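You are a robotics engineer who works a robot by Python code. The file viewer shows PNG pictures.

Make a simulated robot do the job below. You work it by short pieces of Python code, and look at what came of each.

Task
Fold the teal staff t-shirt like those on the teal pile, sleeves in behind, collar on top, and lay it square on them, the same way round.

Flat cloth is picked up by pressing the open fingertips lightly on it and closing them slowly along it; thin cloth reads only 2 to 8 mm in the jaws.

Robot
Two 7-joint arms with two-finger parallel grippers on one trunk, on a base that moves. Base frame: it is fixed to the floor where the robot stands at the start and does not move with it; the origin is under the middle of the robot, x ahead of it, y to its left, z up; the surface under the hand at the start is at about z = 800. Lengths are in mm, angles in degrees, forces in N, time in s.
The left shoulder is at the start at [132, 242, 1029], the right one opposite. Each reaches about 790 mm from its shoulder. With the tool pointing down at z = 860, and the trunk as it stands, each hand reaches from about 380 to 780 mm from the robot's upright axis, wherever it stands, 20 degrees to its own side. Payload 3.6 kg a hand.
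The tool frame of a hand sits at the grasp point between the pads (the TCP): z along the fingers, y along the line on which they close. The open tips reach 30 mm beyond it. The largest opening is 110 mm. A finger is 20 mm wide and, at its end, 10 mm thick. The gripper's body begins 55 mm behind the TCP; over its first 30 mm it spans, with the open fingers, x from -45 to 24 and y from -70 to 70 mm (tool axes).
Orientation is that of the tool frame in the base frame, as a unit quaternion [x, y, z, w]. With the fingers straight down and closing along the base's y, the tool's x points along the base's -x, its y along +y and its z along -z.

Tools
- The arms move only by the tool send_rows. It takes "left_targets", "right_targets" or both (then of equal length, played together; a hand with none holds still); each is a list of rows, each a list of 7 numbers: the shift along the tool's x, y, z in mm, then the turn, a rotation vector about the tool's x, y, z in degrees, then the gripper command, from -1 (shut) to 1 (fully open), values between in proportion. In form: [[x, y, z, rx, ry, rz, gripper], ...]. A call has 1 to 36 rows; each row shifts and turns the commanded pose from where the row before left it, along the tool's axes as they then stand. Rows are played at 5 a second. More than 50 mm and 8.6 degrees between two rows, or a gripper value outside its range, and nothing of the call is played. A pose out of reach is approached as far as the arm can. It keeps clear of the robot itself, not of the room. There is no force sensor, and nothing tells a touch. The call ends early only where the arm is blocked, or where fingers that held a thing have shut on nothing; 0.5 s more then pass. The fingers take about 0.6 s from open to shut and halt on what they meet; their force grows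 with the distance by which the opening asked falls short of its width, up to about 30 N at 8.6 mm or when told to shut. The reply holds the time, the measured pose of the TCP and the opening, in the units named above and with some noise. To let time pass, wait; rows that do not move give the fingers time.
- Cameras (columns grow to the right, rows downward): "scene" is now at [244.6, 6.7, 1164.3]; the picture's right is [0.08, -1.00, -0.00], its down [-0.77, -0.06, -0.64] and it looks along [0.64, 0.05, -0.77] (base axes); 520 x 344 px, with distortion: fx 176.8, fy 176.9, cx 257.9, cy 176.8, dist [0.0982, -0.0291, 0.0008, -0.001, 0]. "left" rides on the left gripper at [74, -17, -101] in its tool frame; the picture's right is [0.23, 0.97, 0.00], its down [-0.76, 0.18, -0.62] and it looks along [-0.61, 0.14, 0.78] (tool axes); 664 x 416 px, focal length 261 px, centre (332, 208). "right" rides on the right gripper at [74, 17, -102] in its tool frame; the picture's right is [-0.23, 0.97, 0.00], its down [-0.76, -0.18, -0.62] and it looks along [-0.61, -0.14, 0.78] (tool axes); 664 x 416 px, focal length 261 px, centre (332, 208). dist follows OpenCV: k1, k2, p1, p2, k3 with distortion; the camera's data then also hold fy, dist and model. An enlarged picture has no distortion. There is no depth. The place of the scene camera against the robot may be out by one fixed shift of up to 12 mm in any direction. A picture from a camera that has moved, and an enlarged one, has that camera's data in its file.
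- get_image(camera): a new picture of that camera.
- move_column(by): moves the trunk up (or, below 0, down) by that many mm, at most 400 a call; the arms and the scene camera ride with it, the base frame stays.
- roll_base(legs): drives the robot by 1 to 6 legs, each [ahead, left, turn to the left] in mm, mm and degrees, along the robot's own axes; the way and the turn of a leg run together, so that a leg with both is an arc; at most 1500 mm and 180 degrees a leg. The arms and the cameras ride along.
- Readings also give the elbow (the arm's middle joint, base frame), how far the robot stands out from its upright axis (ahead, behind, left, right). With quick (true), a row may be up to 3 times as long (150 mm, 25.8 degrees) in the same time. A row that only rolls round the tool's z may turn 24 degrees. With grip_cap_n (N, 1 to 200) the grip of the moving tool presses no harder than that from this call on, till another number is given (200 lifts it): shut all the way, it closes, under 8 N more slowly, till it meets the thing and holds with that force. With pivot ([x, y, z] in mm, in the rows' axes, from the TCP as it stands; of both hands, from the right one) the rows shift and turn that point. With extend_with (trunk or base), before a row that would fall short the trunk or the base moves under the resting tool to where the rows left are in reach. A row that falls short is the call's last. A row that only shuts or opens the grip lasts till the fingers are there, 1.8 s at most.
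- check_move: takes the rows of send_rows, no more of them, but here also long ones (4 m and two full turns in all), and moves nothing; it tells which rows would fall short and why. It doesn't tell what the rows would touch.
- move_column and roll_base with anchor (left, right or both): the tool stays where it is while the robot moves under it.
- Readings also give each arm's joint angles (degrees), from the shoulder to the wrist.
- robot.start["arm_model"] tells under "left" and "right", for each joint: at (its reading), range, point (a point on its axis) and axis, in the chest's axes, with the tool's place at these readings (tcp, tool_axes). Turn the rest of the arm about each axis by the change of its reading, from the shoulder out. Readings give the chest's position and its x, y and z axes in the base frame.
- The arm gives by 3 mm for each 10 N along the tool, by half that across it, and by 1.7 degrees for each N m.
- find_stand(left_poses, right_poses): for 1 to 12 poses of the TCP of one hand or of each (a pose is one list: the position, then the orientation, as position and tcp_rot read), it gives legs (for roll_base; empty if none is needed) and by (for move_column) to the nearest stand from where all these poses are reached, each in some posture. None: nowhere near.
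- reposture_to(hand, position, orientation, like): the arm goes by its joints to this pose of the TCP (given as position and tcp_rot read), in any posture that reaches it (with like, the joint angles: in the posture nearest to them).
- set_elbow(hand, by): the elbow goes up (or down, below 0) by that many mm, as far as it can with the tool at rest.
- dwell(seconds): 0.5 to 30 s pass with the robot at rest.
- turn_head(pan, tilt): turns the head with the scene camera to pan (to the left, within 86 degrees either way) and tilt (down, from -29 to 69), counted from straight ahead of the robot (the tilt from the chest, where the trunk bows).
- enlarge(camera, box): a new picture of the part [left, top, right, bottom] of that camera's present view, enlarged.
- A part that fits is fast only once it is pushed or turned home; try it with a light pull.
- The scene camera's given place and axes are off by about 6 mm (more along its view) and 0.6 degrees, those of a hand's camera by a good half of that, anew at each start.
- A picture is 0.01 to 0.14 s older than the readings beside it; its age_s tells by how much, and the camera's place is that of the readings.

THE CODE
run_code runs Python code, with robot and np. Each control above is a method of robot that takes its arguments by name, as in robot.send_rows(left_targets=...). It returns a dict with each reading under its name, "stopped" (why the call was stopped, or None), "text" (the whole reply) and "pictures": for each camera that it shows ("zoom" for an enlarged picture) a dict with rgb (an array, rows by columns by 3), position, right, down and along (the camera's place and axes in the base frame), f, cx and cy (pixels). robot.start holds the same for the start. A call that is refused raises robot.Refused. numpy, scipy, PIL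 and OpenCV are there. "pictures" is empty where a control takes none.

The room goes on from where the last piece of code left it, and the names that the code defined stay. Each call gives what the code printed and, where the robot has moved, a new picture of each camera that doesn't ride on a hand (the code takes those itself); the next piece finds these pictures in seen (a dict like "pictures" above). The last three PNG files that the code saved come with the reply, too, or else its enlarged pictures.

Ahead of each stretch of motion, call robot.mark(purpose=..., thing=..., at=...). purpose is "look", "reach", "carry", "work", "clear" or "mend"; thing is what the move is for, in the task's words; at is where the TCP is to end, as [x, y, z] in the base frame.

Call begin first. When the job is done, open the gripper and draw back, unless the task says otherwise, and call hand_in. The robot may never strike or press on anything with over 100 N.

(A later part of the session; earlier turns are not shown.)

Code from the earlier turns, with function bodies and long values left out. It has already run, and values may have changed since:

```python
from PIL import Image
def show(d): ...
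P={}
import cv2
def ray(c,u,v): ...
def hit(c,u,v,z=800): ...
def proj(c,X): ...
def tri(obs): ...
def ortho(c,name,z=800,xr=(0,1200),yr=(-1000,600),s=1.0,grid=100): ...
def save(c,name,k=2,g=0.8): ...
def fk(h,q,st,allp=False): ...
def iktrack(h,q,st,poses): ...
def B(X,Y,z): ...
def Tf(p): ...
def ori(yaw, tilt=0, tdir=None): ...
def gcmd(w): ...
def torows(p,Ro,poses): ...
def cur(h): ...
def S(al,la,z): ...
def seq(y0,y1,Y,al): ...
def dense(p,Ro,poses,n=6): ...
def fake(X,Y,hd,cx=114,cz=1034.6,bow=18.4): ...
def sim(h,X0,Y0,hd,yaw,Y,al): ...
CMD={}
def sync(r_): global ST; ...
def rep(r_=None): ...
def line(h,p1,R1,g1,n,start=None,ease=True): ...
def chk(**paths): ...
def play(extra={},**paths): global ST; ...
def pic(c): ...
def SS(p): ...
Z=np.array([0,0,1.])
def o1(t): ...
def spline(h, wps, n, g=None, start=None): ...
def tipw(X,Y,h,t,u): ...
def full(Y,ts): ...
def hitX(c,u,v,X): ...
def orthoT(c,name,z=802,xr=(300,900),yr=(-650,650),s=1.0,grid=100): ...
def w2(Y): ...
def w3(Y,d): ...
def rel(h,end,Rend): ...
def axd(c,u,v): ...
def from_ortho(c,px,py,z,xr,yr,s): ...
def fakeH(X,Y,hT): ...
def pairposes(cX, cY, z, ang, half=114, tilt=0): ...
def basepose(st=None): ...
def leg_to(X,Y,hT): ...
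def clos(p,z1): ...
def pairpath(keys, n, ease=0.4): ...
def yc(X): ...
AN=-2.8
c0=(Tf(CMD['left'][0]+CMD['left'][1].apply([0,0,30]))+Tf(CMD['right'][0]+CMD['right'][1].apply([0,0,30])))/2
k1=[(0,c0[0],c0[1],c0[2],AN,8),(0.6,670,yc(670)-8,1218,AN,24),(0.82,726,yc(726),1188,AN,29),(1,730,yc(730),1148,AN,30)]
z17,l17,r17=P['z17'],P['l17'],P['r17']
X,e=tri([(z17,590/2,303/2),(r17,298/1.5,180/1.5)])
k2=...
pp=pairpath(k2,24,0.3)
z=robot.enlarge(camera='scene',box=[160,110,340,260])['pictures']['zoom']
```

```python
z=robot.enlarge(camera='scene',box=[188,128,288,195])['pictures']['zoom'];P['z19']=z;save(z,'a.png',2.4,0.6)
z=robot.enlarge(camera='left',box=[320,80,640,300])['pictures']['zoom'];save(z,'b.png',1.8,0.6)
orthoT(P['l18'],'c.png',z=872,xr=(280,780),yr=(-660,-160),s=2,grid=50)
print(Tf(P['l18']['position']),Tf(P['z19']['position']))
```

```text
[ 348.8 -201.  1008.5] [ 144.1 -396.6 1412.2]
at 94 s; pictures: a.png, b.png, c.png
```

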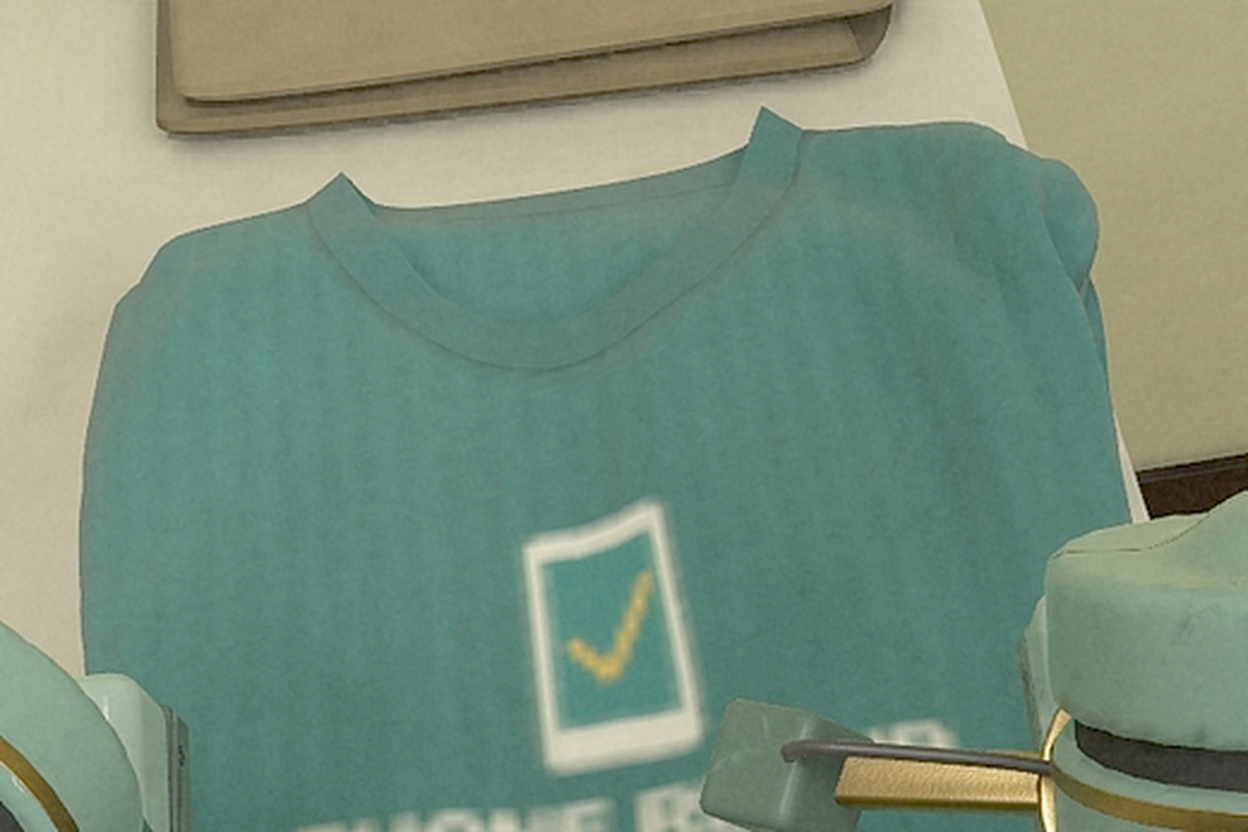

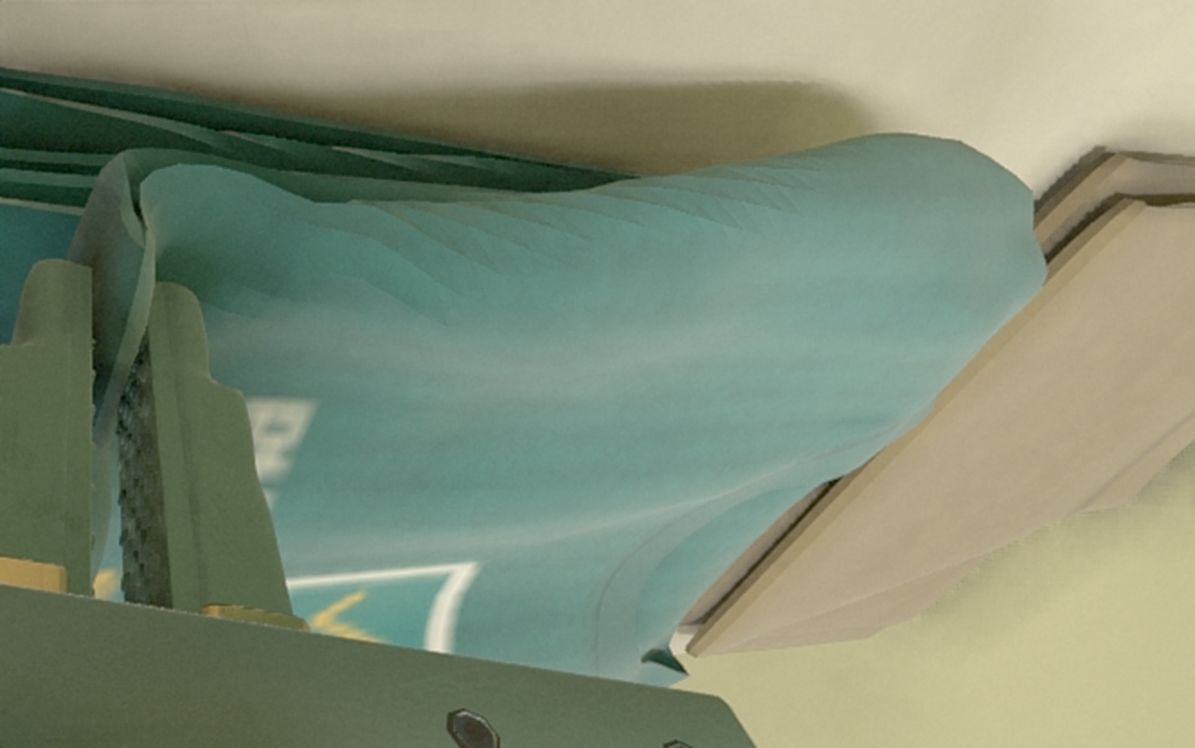

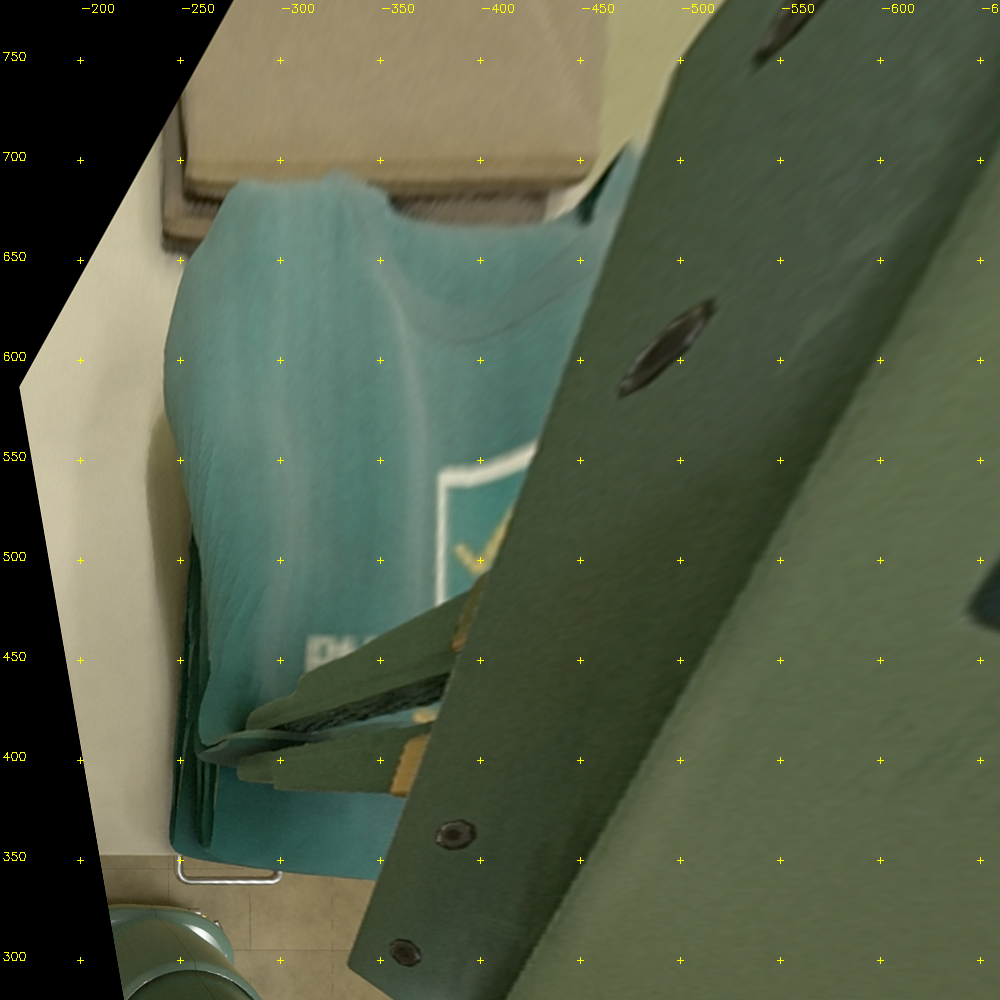

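```python
k3=[(0,392,yc(392),888,AN,16),(0.55,372,yc(372)-2,874,AN,16),(1,362,yc(362)-3,864,AN,16)]
pp=pairpath(k3,6,0.5);print(chk(**pp));play(**pp)
P['l20']=pic('left');P['r20']=pic('right')
z=robot.enlarge(camera='scene',box=[160,110,340,260])['pictures']['zoom'];P['z20']=z
orthoT(z,'c.png',z=868,xr=(280,780),yr=(-660,-160),s=2,grid=50)
save(P['l20'],'a.png',1.5,0.6);save(P['r20'],'b.png',1.5,0.6)
```

```text
every row is in reach
t 95.3 stopped None
left T [ 362.  -278.2  897.3] err [ 2.6 -0.4  4.5] ang 1.3 w 9.0 elbT [ 251.7    9.8 1068.1] q [  40.4   35.5  -75.9  124.2   64.2 -113.7   26.5]
right T [ 349.3 -511.8  895.3] err [1.5 0.6 2.5] ang 0.7 w 7.5 elbT [ 334.6 -752.2 1230.1] q [  87.6   25.9 -128.2  123.8 -160.9   79.3    3.1]
base [-83.7, -373.2, -18.5] chest [-58.4, -378.7, 1283.4] [0.9446, -0.3194, -0.0752] [-397.0, 366.0]
at 96 s; pictures: scene, c.png, a.png, b.png
```

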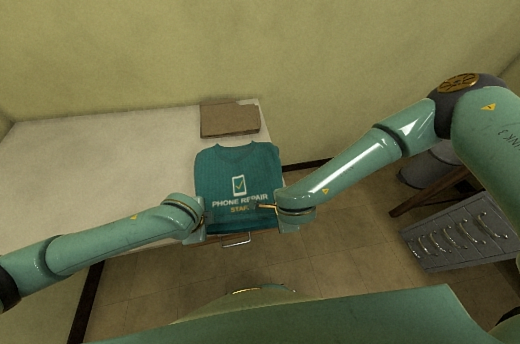

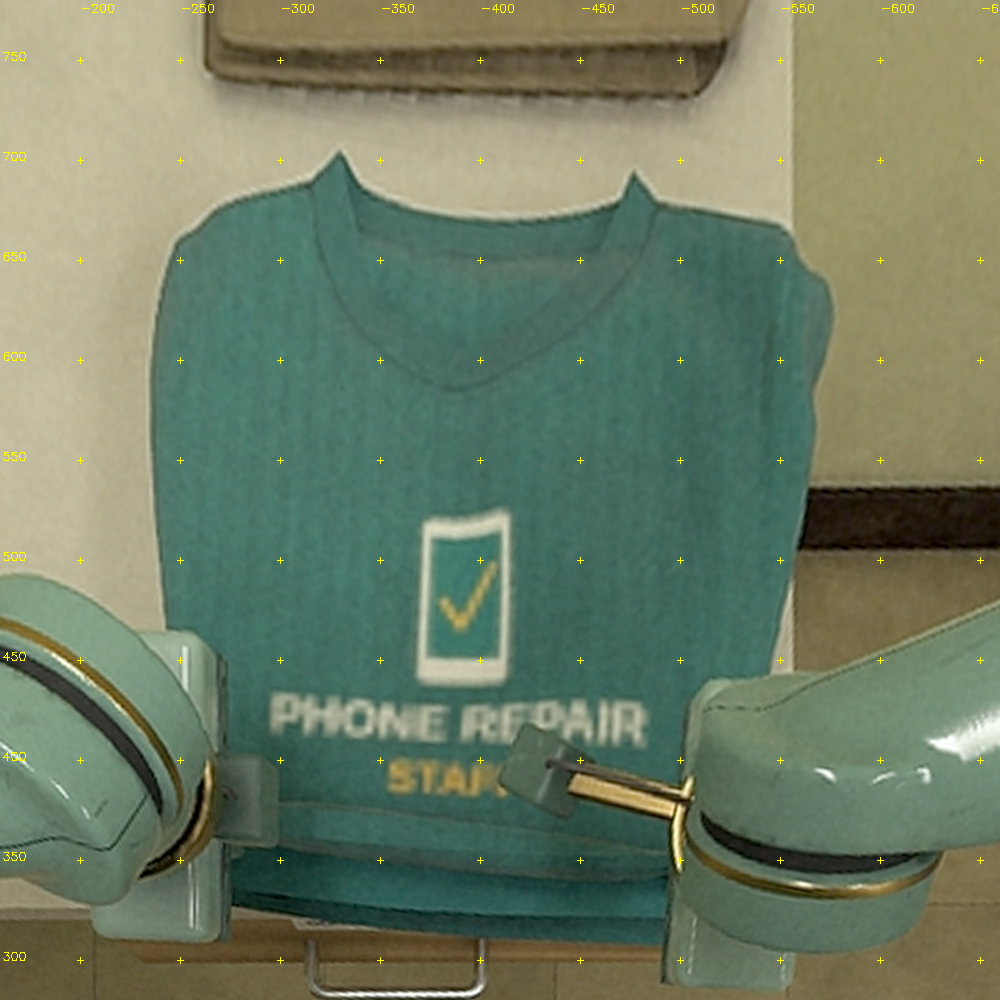

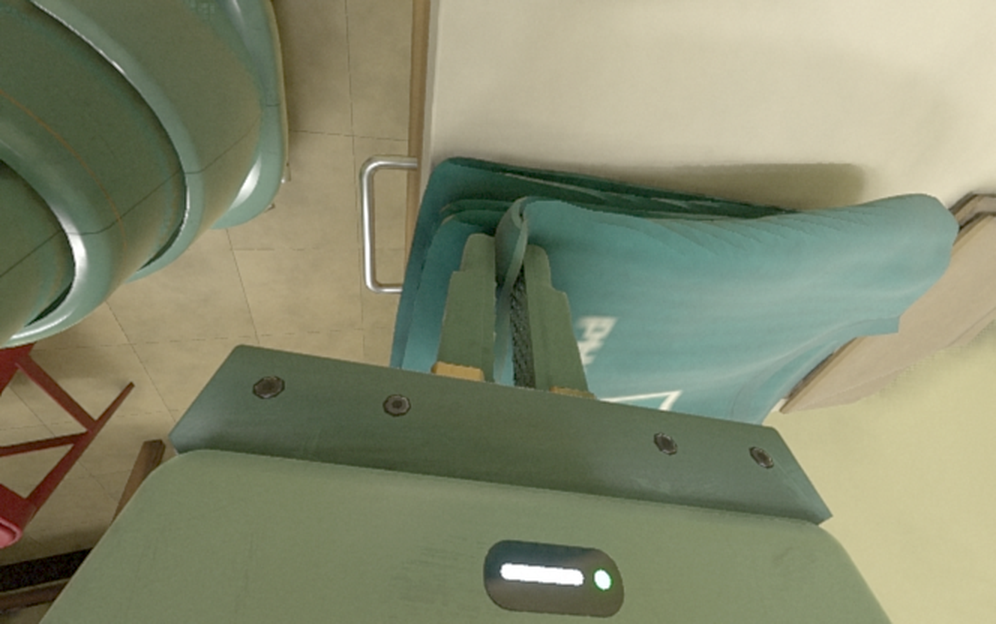

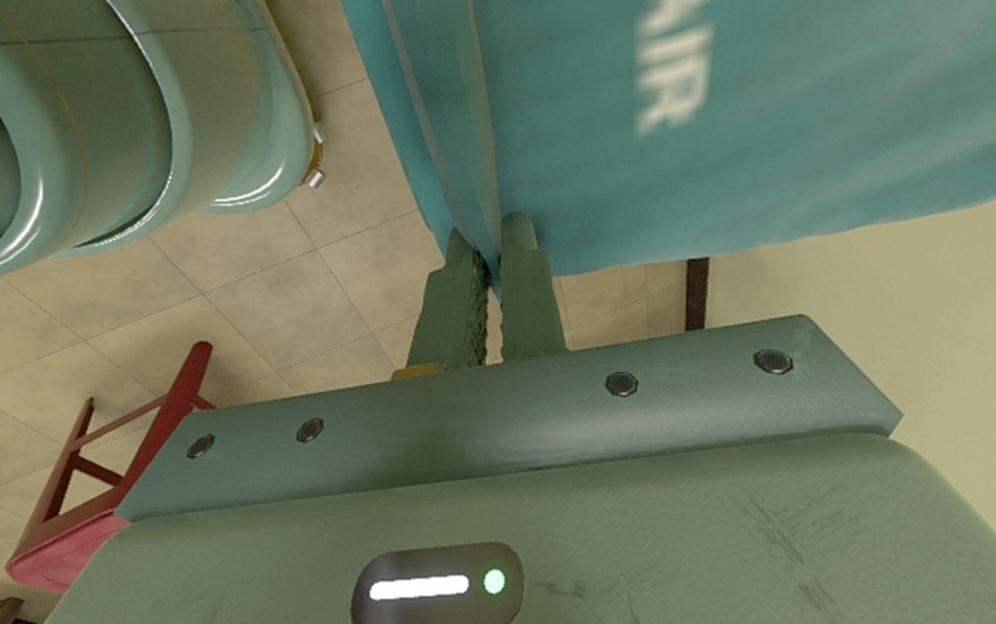

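```python
robot.mark(purpose='clear',thing='folded teal staff t-shirt',at=[float(x) for x in B(400,-220,985)])
def rel2(h,end,Rend,up):
    p,Ro=CMD[h];zt=Ro.apply([0,0,1]);p=p+up*Z
    a=[(p,Ro,-1),(p-3*zt,Ro,gcmd(20)),(p-7*zt,Ro,gcmd(32)),(p-17*zt,Ro,gcmd(38)),(p-38*zt,Ro,gcmd(40))]
    return a+line(h,end,Rend,gcmd(40),6,start=a[-1])
Re=ori(-108.6,5,-18.6)
L=rel2('left',B(380,-215,990),Re,8);Rr=rel2('right',B(370,-580,990),Re,6)
print(chk(left=L,right=Rr));play(left=L,right=Rr)
P['l21']=pic('left');P['r21']=pic('right')
z=robot.enlarge(camera='scene',box=[160,120,330,250])['pictures']['zoom'];P['z21']=z
orthoT(z,'c.png',z=875,xr=(280,780),yr=(-660,-160),s=2,grid=50)
save(P['l21'],'a.png',1.5,0.6);save(P['r21'],'b.png',1.5,0.6)
```

```text
every row is in reach
t 98.8 stopped None
left T [ 378.8 -215.2  990.2] err [-1.2  0.1  0.2] ang 0.4 w 41.1 elbT [ 272.9   57.4 1136.9] q [  52.9   46.3  -65.7  129.4  101.8 -123.9   26.6]
right T [ 370.  -579.2  989.7] err [ 0.2  0.7 -0.3] ang 0.4 w 40.5 elbT [ 287.5 -829.2 1310. ] q [ 104.2   42.8 -123.7  127.2 -127.6   75.2  -24.3]
base [-83.8, -373.2, -18.5] chest [-58.7, -378.7, 1284.3] [0.9447, -0.3194, -0.0745] [-397.0, 366.0]
at 99 s; pictures: scene, c.png, a.png, b.png
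```

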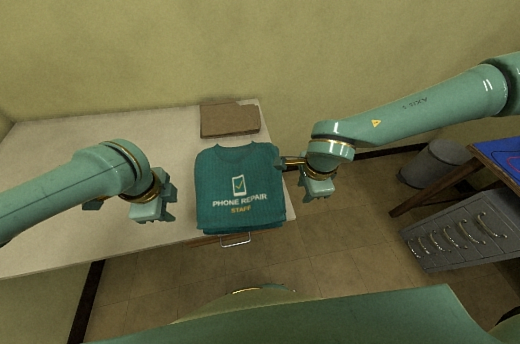

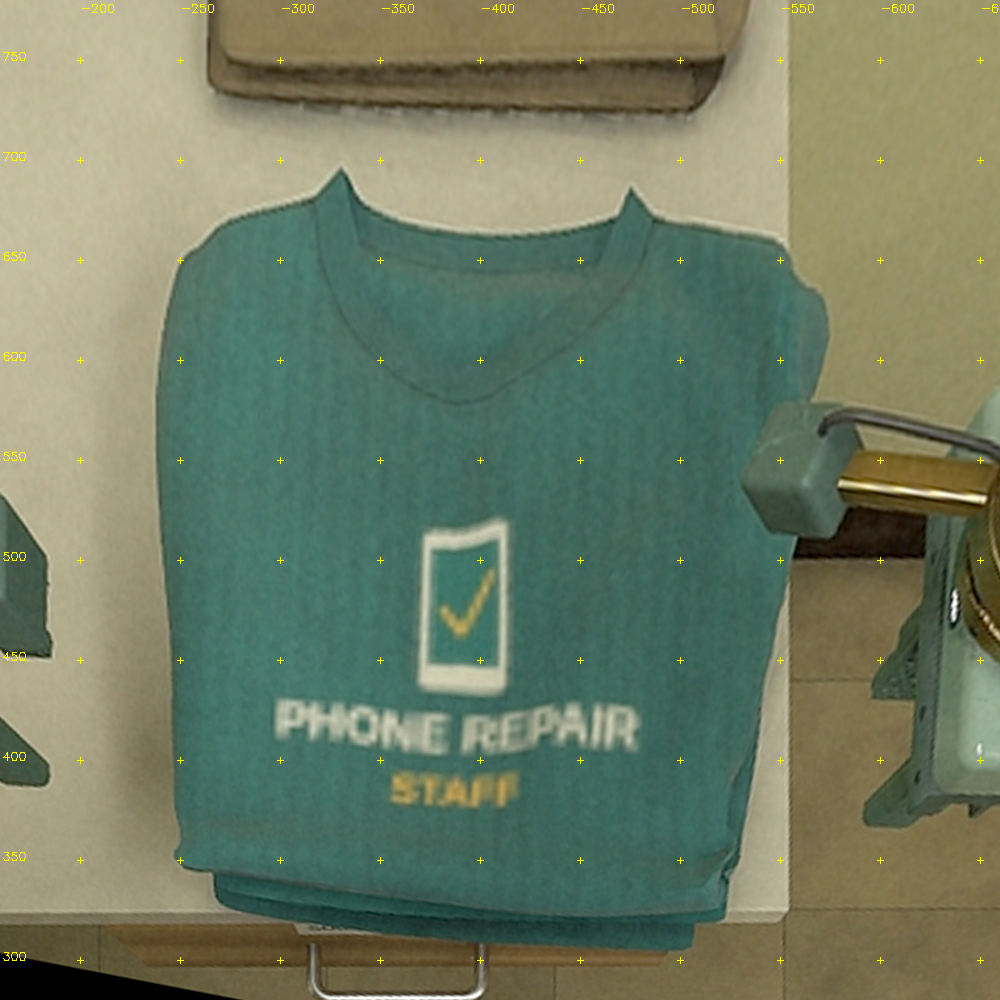

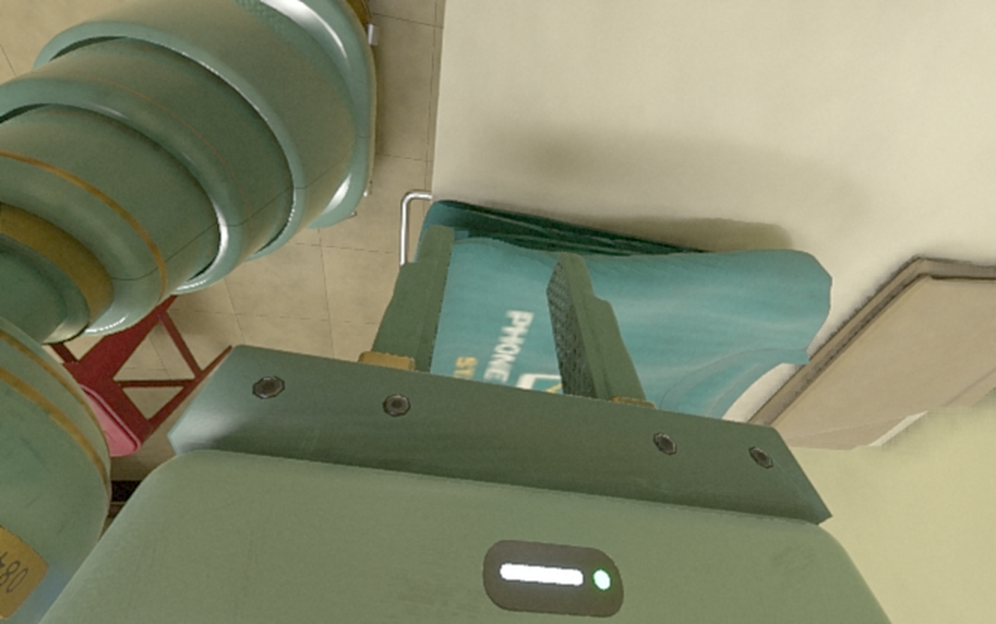

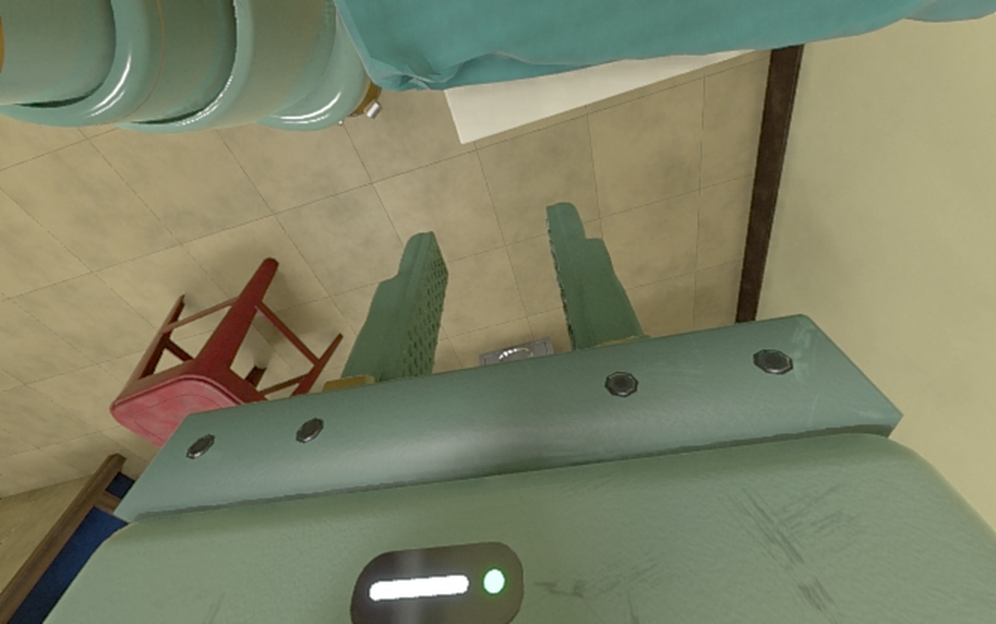

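```python
z21,l21=P['z21'],P['l21']
def uvo(c,px,py,z): return from_ortho(c,px,py,z,(280,780),(-660,-160),2)
for n,a,b in[('neckL',(341,167),(808,364)),('P bottom',(278,733),(508,312)),('logo BL',(419,690),(520,374)),('sh L',(183,260),(808,254))]:
    X,e=tri([(z21,*uvo(z21,*a,875)),(l21,b[0]/1.5,b[1]/1.5)]);print(n,Tf(X),e)
for n,a,b in[('neckL 20',(341,167),(897,332)),('P bottom 20',(278,733),(577,318))]:
    X,e=tri([(z21,*uvo(z21,*a,875)),(P['l20'],b[0]/1.5,b[1]/1.5)]);print(n,Tf(X),e)
pile_px=[(203,1030),(214,700),(222,410),(240,382),(320,378),(362,347),(420,372),(530,381),(610,372),(646,358),(685,392),(765,402),(779,430),(775,560),(752,780),(738,1055),(500,1055),(300,1040)]
pile3=[Tf(hit(z17,*from_ortho(z17,px,py,848,(280,860),(-660,-160),2),852)) for px,py in pile_px]
def overlay(c,name,z=876):
    im=orthoT(c,None,z=z,xr=(280,780),yr=(-660,-160),s=2,grid=50)
    pts=np.array([[(-160-p[1])*2,(780-p[0])*2] for p in pile3],np.int32);cv2.polylines(im,[pts],True,(255,0,0),1)
    Image.fromarray(im).save(name)
overlay(z21,'a.png')
z=robot.enlarge(camera='left',box=[270,110,580,300])['pictures']['zoom'];save(z,'b.png',1.8,0.5)
z=robot.enlarge(camera='scene',box=[245,135,295,185])['pictures']['zoom'];save(z,'c.png',2,0.6)
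```

```text
neckL [ 681.5 -332.9  886.7] [2.2, 2.2]
P bottom [ 409.3 -301.5  887.1] [1.7, 1.7]
logo BL [ 433.8 -369.9  880.2] [1.5, 1.5]
sh L [ 656.7 -250.1  852.4] [10.9, 10.9]
neckL 20 [ 683.6 -334.4  884.3] [3.4, 3.4]
P bottom 20 [ 407.4 -301.2  884.3] [1.4, 1.4]
at 99 s; pictures: a.png, b.png, c.png
```

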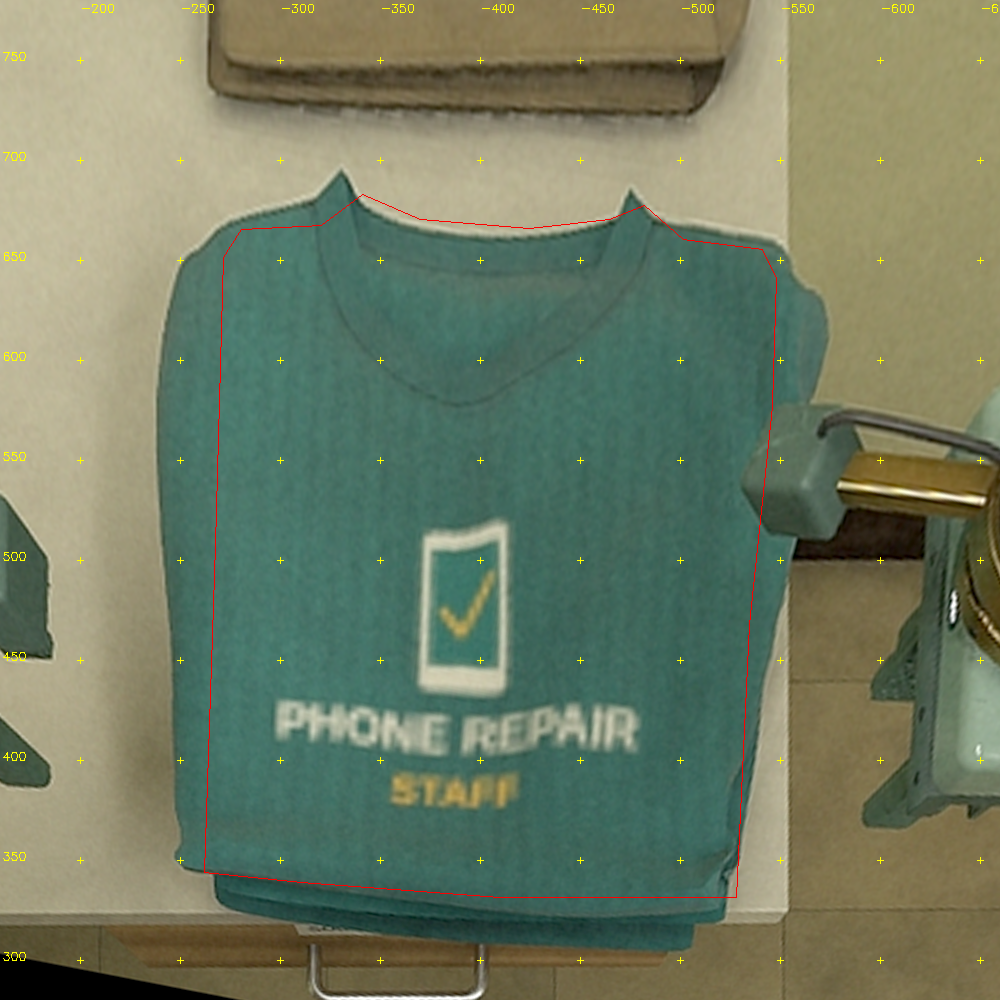

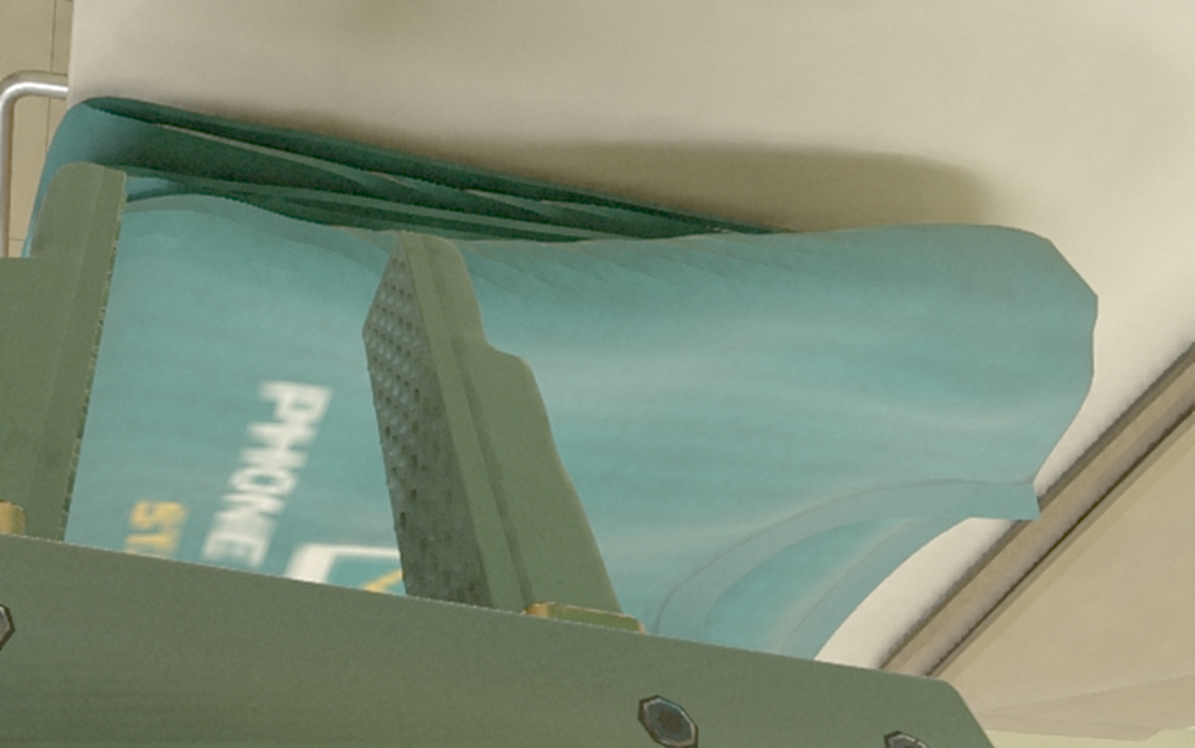

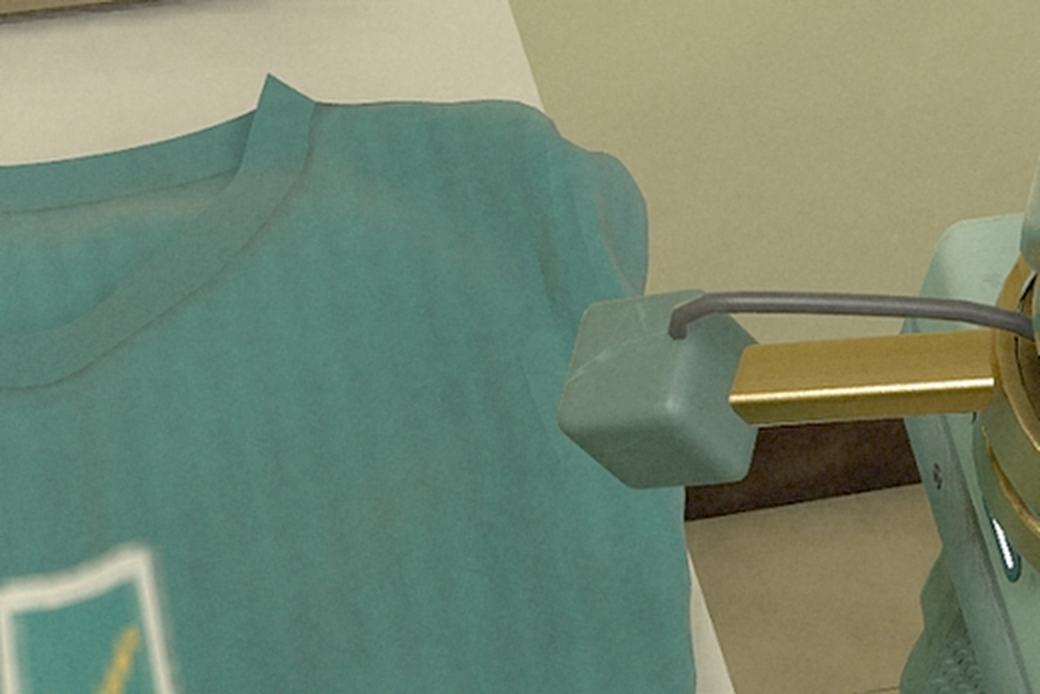

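```python
robot.mark(purpose='work',thing='folded teal staff t-shirt: pat the flared sides in square with the pile',at=[float(x) for x in B(585,-260,875)])
Rp=ori(-108.3,4,-18.3)
def tp(X,Y,zt): return B(X,Y,zt)-Rp.apply([0,0,30])
L=spline('left',[(tp(545,-205,925),Rp,0.62),(tp(578,-213,850),Rp,1)],11,g=gcmd(84))
Rr=spline('right',[(tp(545,-600,925),Rp,0.62),(tp(574,-600,850),Rp,1)],11,g=gcmd(76))
t=chk(left=L+[(tp(576,-260,845),Rp,gcmd(84))],right=Rr+[(tp(576,-556,845),Rp,gcmd(76))]);print(t)
if t.startswith('every'):
    play(left=L,right=Rr)
    P['l22']=pic('left');P['r22']=pic('right')
    z=robot.enlarge(camera='scene',box=[160,110,330,250])['pictures']['zoom'];P['z22']=z
    overlay(z,'c.png');save(P['l22'],'a.png',1.5,0.6);save(P['r22'],'b.png',1.5,0.6)
```

```text
every row is in reach
t 101.5 stopped None
left T [ 575.5 -213.4  879.5] err [-0.5 -0.3 -0.4] ang 0.3 w 84.5 elbT [ 320.3  -55.8 1102. ] q [  53.9   22.4  -57.3   66.9   79.9 -101.   -23.9]
right T [ 571.6 -599.4  879.8] err [-0.2  0.6 -0.1] ang 0.2 w 76.6 elbT [ 342.6 -725.3 1216. ] q [  84.1   21.  -116.8   60.6 -104.2   65.5  -66.7]
base [-83.8, -373.2, -18.5] chest [-58.5, -378.9, 1283.8] [0.9446, -0.3194, -0.0753] [-397.0, 366.0]
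at 101 s; pictures: scene, c.png, a.png, b.png
```

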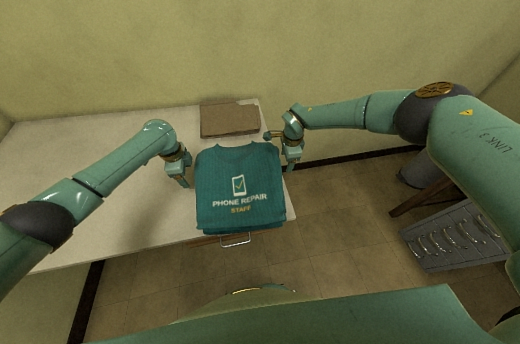

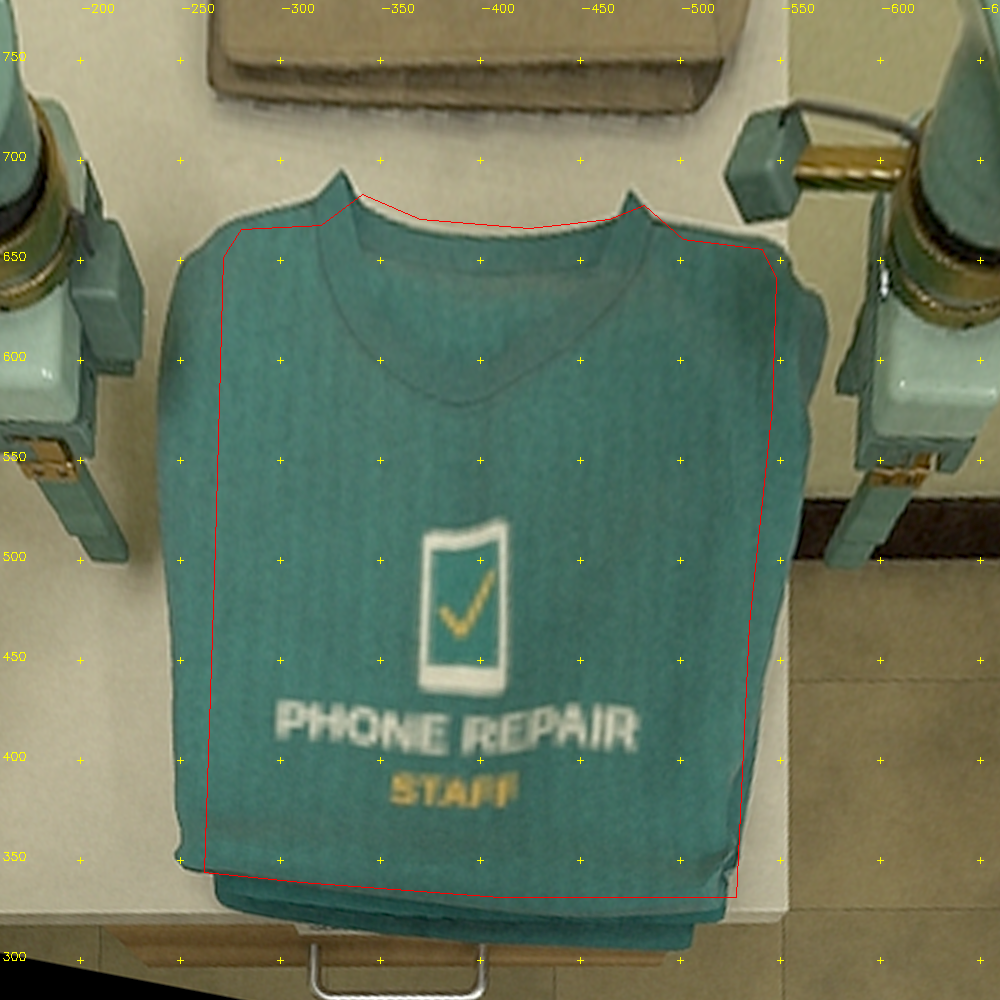

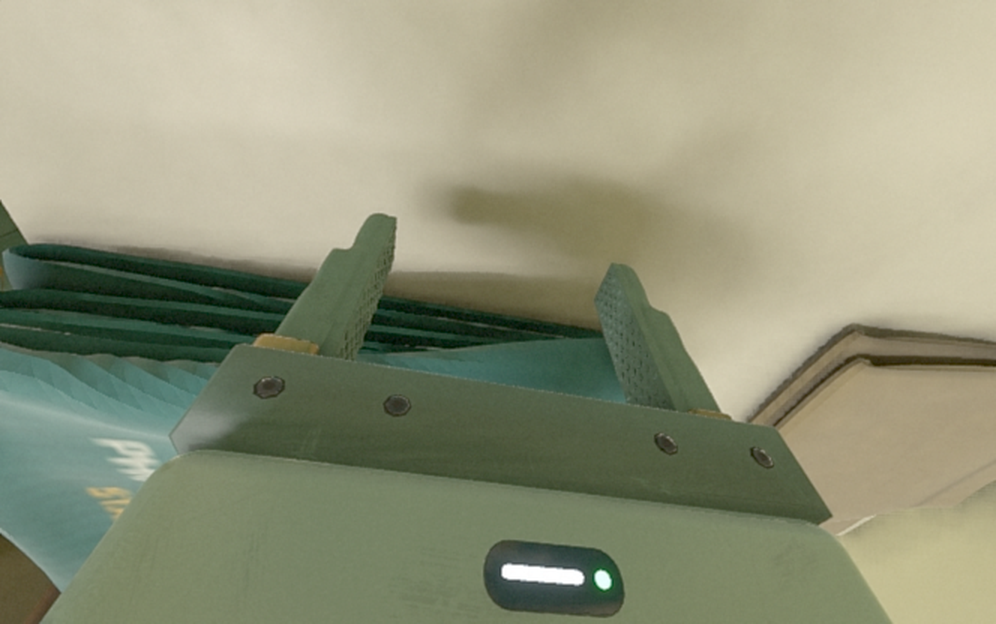

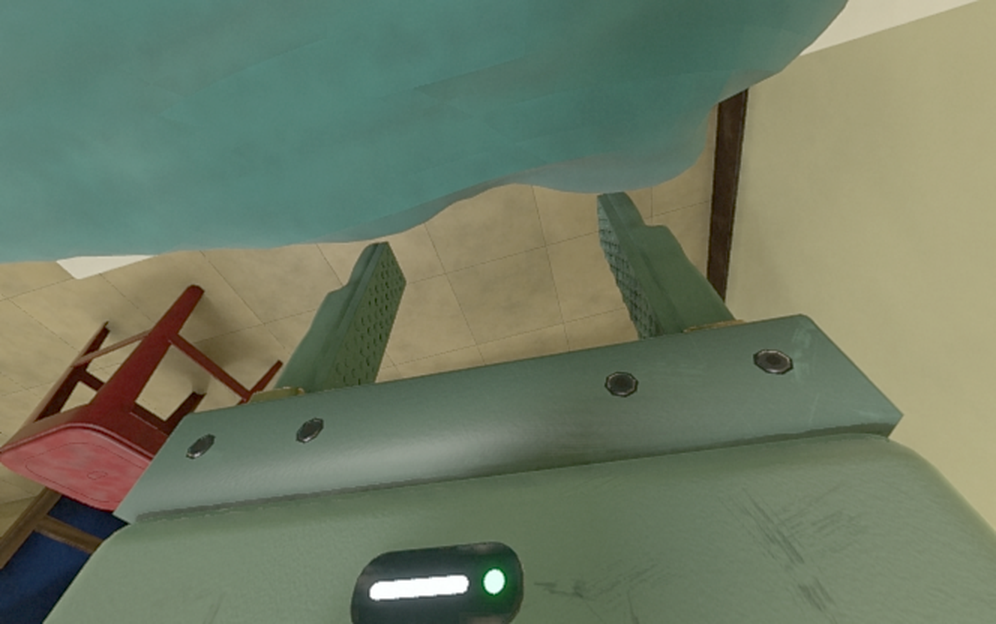

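```python
L=line('left',tp(576,-263,844),Rp,gcmd(84),9);Rr=line('right',tp(575,-562.5,843),Rp,gcmd(76),9)
play(left=L,right=Rr)
P['l23']=pic('left');P['r23']=pic('right')
z=robot.enlarge(camera='scene',box=[160,110,330,250])['pictures']['zoom'];P['z23']=z
overlay(z,'c.png');save(P['l23'],'a.png',1.5,0.6);save(P['r23'],'b.png',1.5,0.6)
```

```text
t 104.0 stopped None
left T [ 573.7 -260.8  874.4] err [0.4 2.1 0.5] ang 0.7 w 84.3 elbT [ 328.2  -91.1 1099. ] q [  54.9   15.9  -59.1   63.2   77.1 -100.8  -19.7]
right T [ 573.1 -564.2  873.6] err [-0.3 -1.7  0.7] ang 0.8 w 75.7 elbT [ 348.5 -699.3 1208.9] q [  82.9   16.1 -116.7   58.  -105.1   65.7  -63. ]
base [-83.9, -373.2, -18.5] chest [-59.0, -378.7, 1283.8] [0.9447, -0.3193, -0.0748] [-397.0, 366.0]
at 104 s; pictures: scene, c.png, a.png, b.png
```

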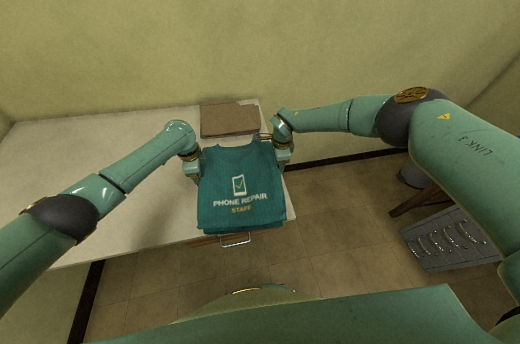

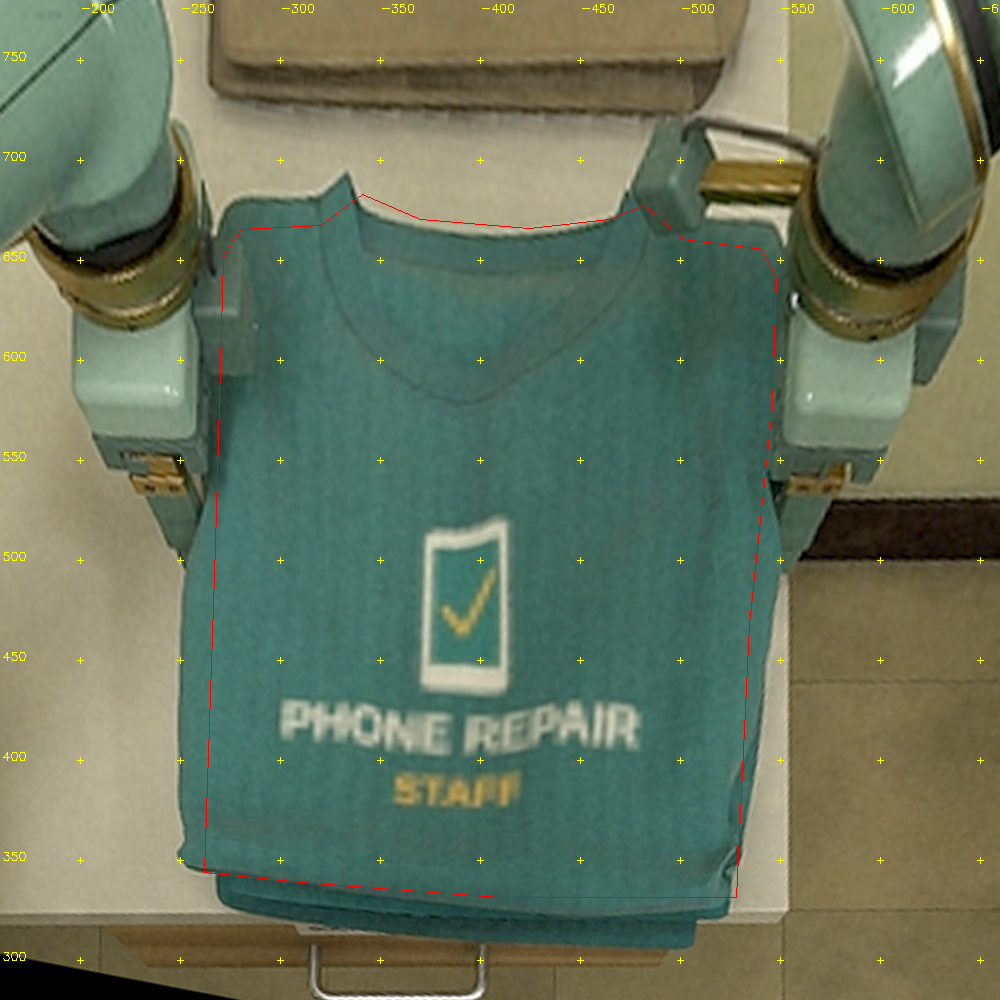

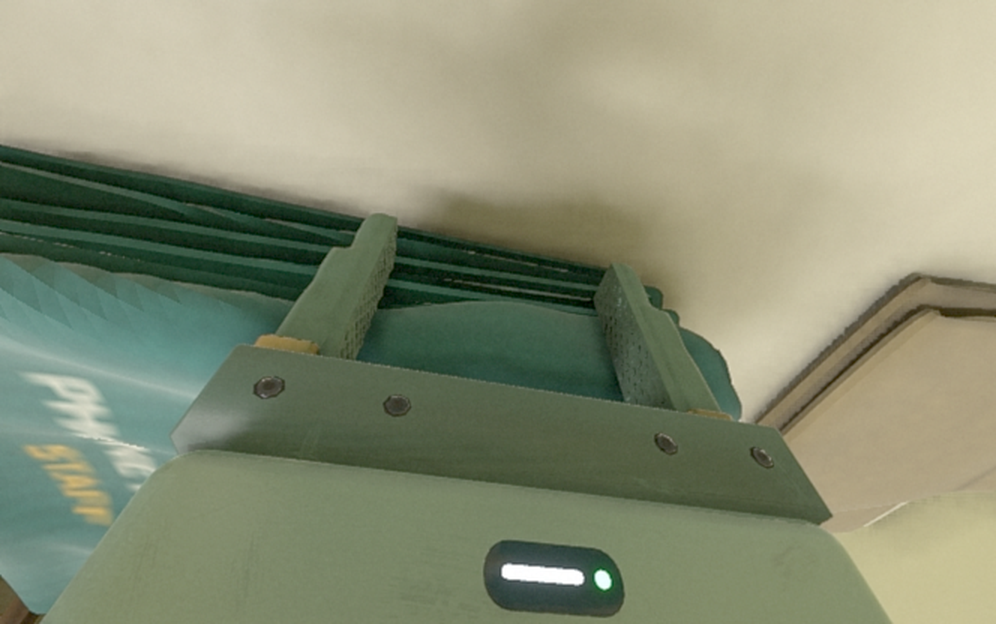

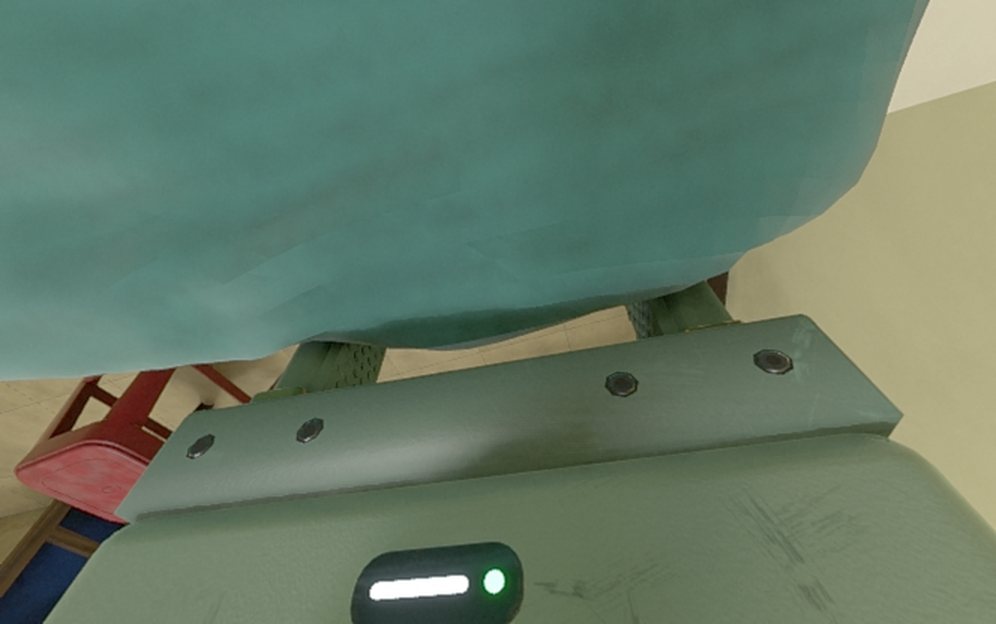

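```python
robot.mark(purpose='clear',thing='folded teal staff t-shirt on the teal pile',at=[float(x) for x in tp(500,-170,990)])
L=spline('left',[(tp(577,-225,848),Rp,0.33),(tp(560,-200,900),Rp,0.6),(tp(500,-165,990),Rp,1)],13,g=1)
Rr=spline('right',[(tp(574,-598,848),Rp,0.33),(tp(555,-625,900),Rp,0.6),(tp(480,-670,990),Rp,1)],13,g=1)
print(chk(left=L,right=Rr));play(left=L,right=Rr)
P['l24']=pic('left');P['r24']=pic('right')
z=robot.enlarge(camera='scene',box=[170,125,320,245])['pictures']['zoom'];P['z24']=z
overlay(z,'c.png',880);save(z,'b.png',2,0.6)
z=robot.enlarge(camera='left',box=[150,130,500,310])['pictures']['zoom'];P['zl24']=z;save(z,'a.png',1.8,0.5)
```

```text
every row is in reach
t 107.2 stopped None
left T [ 496.9 -164.2 1019.9] err [-0.8  0.9 -0. ] ang 0.3 w 108.2 elbT [ 294.3   51.2 1159. ] q [  59.9   44.6  -57.4  105.2  108.1 -123.7    4.4]
right T [ 477.  -669.6 1020.3] err [-0.8  0.5  0.4] ang 0.4 w 107.6 elbT [ 266.3 -849.4 1322.9] q [ 108.8   48.1 -123.1  103.7 -110.2   75.1  -58.1]
base [-83.9, -373.2, -18.5] chest [-58.7, -378.8, 1283.3] [0.9446, -0.3194, -0.0754] [-397.0, 366.0]
at 107 s; pictures: scene, c.png, b.png, a.png
```

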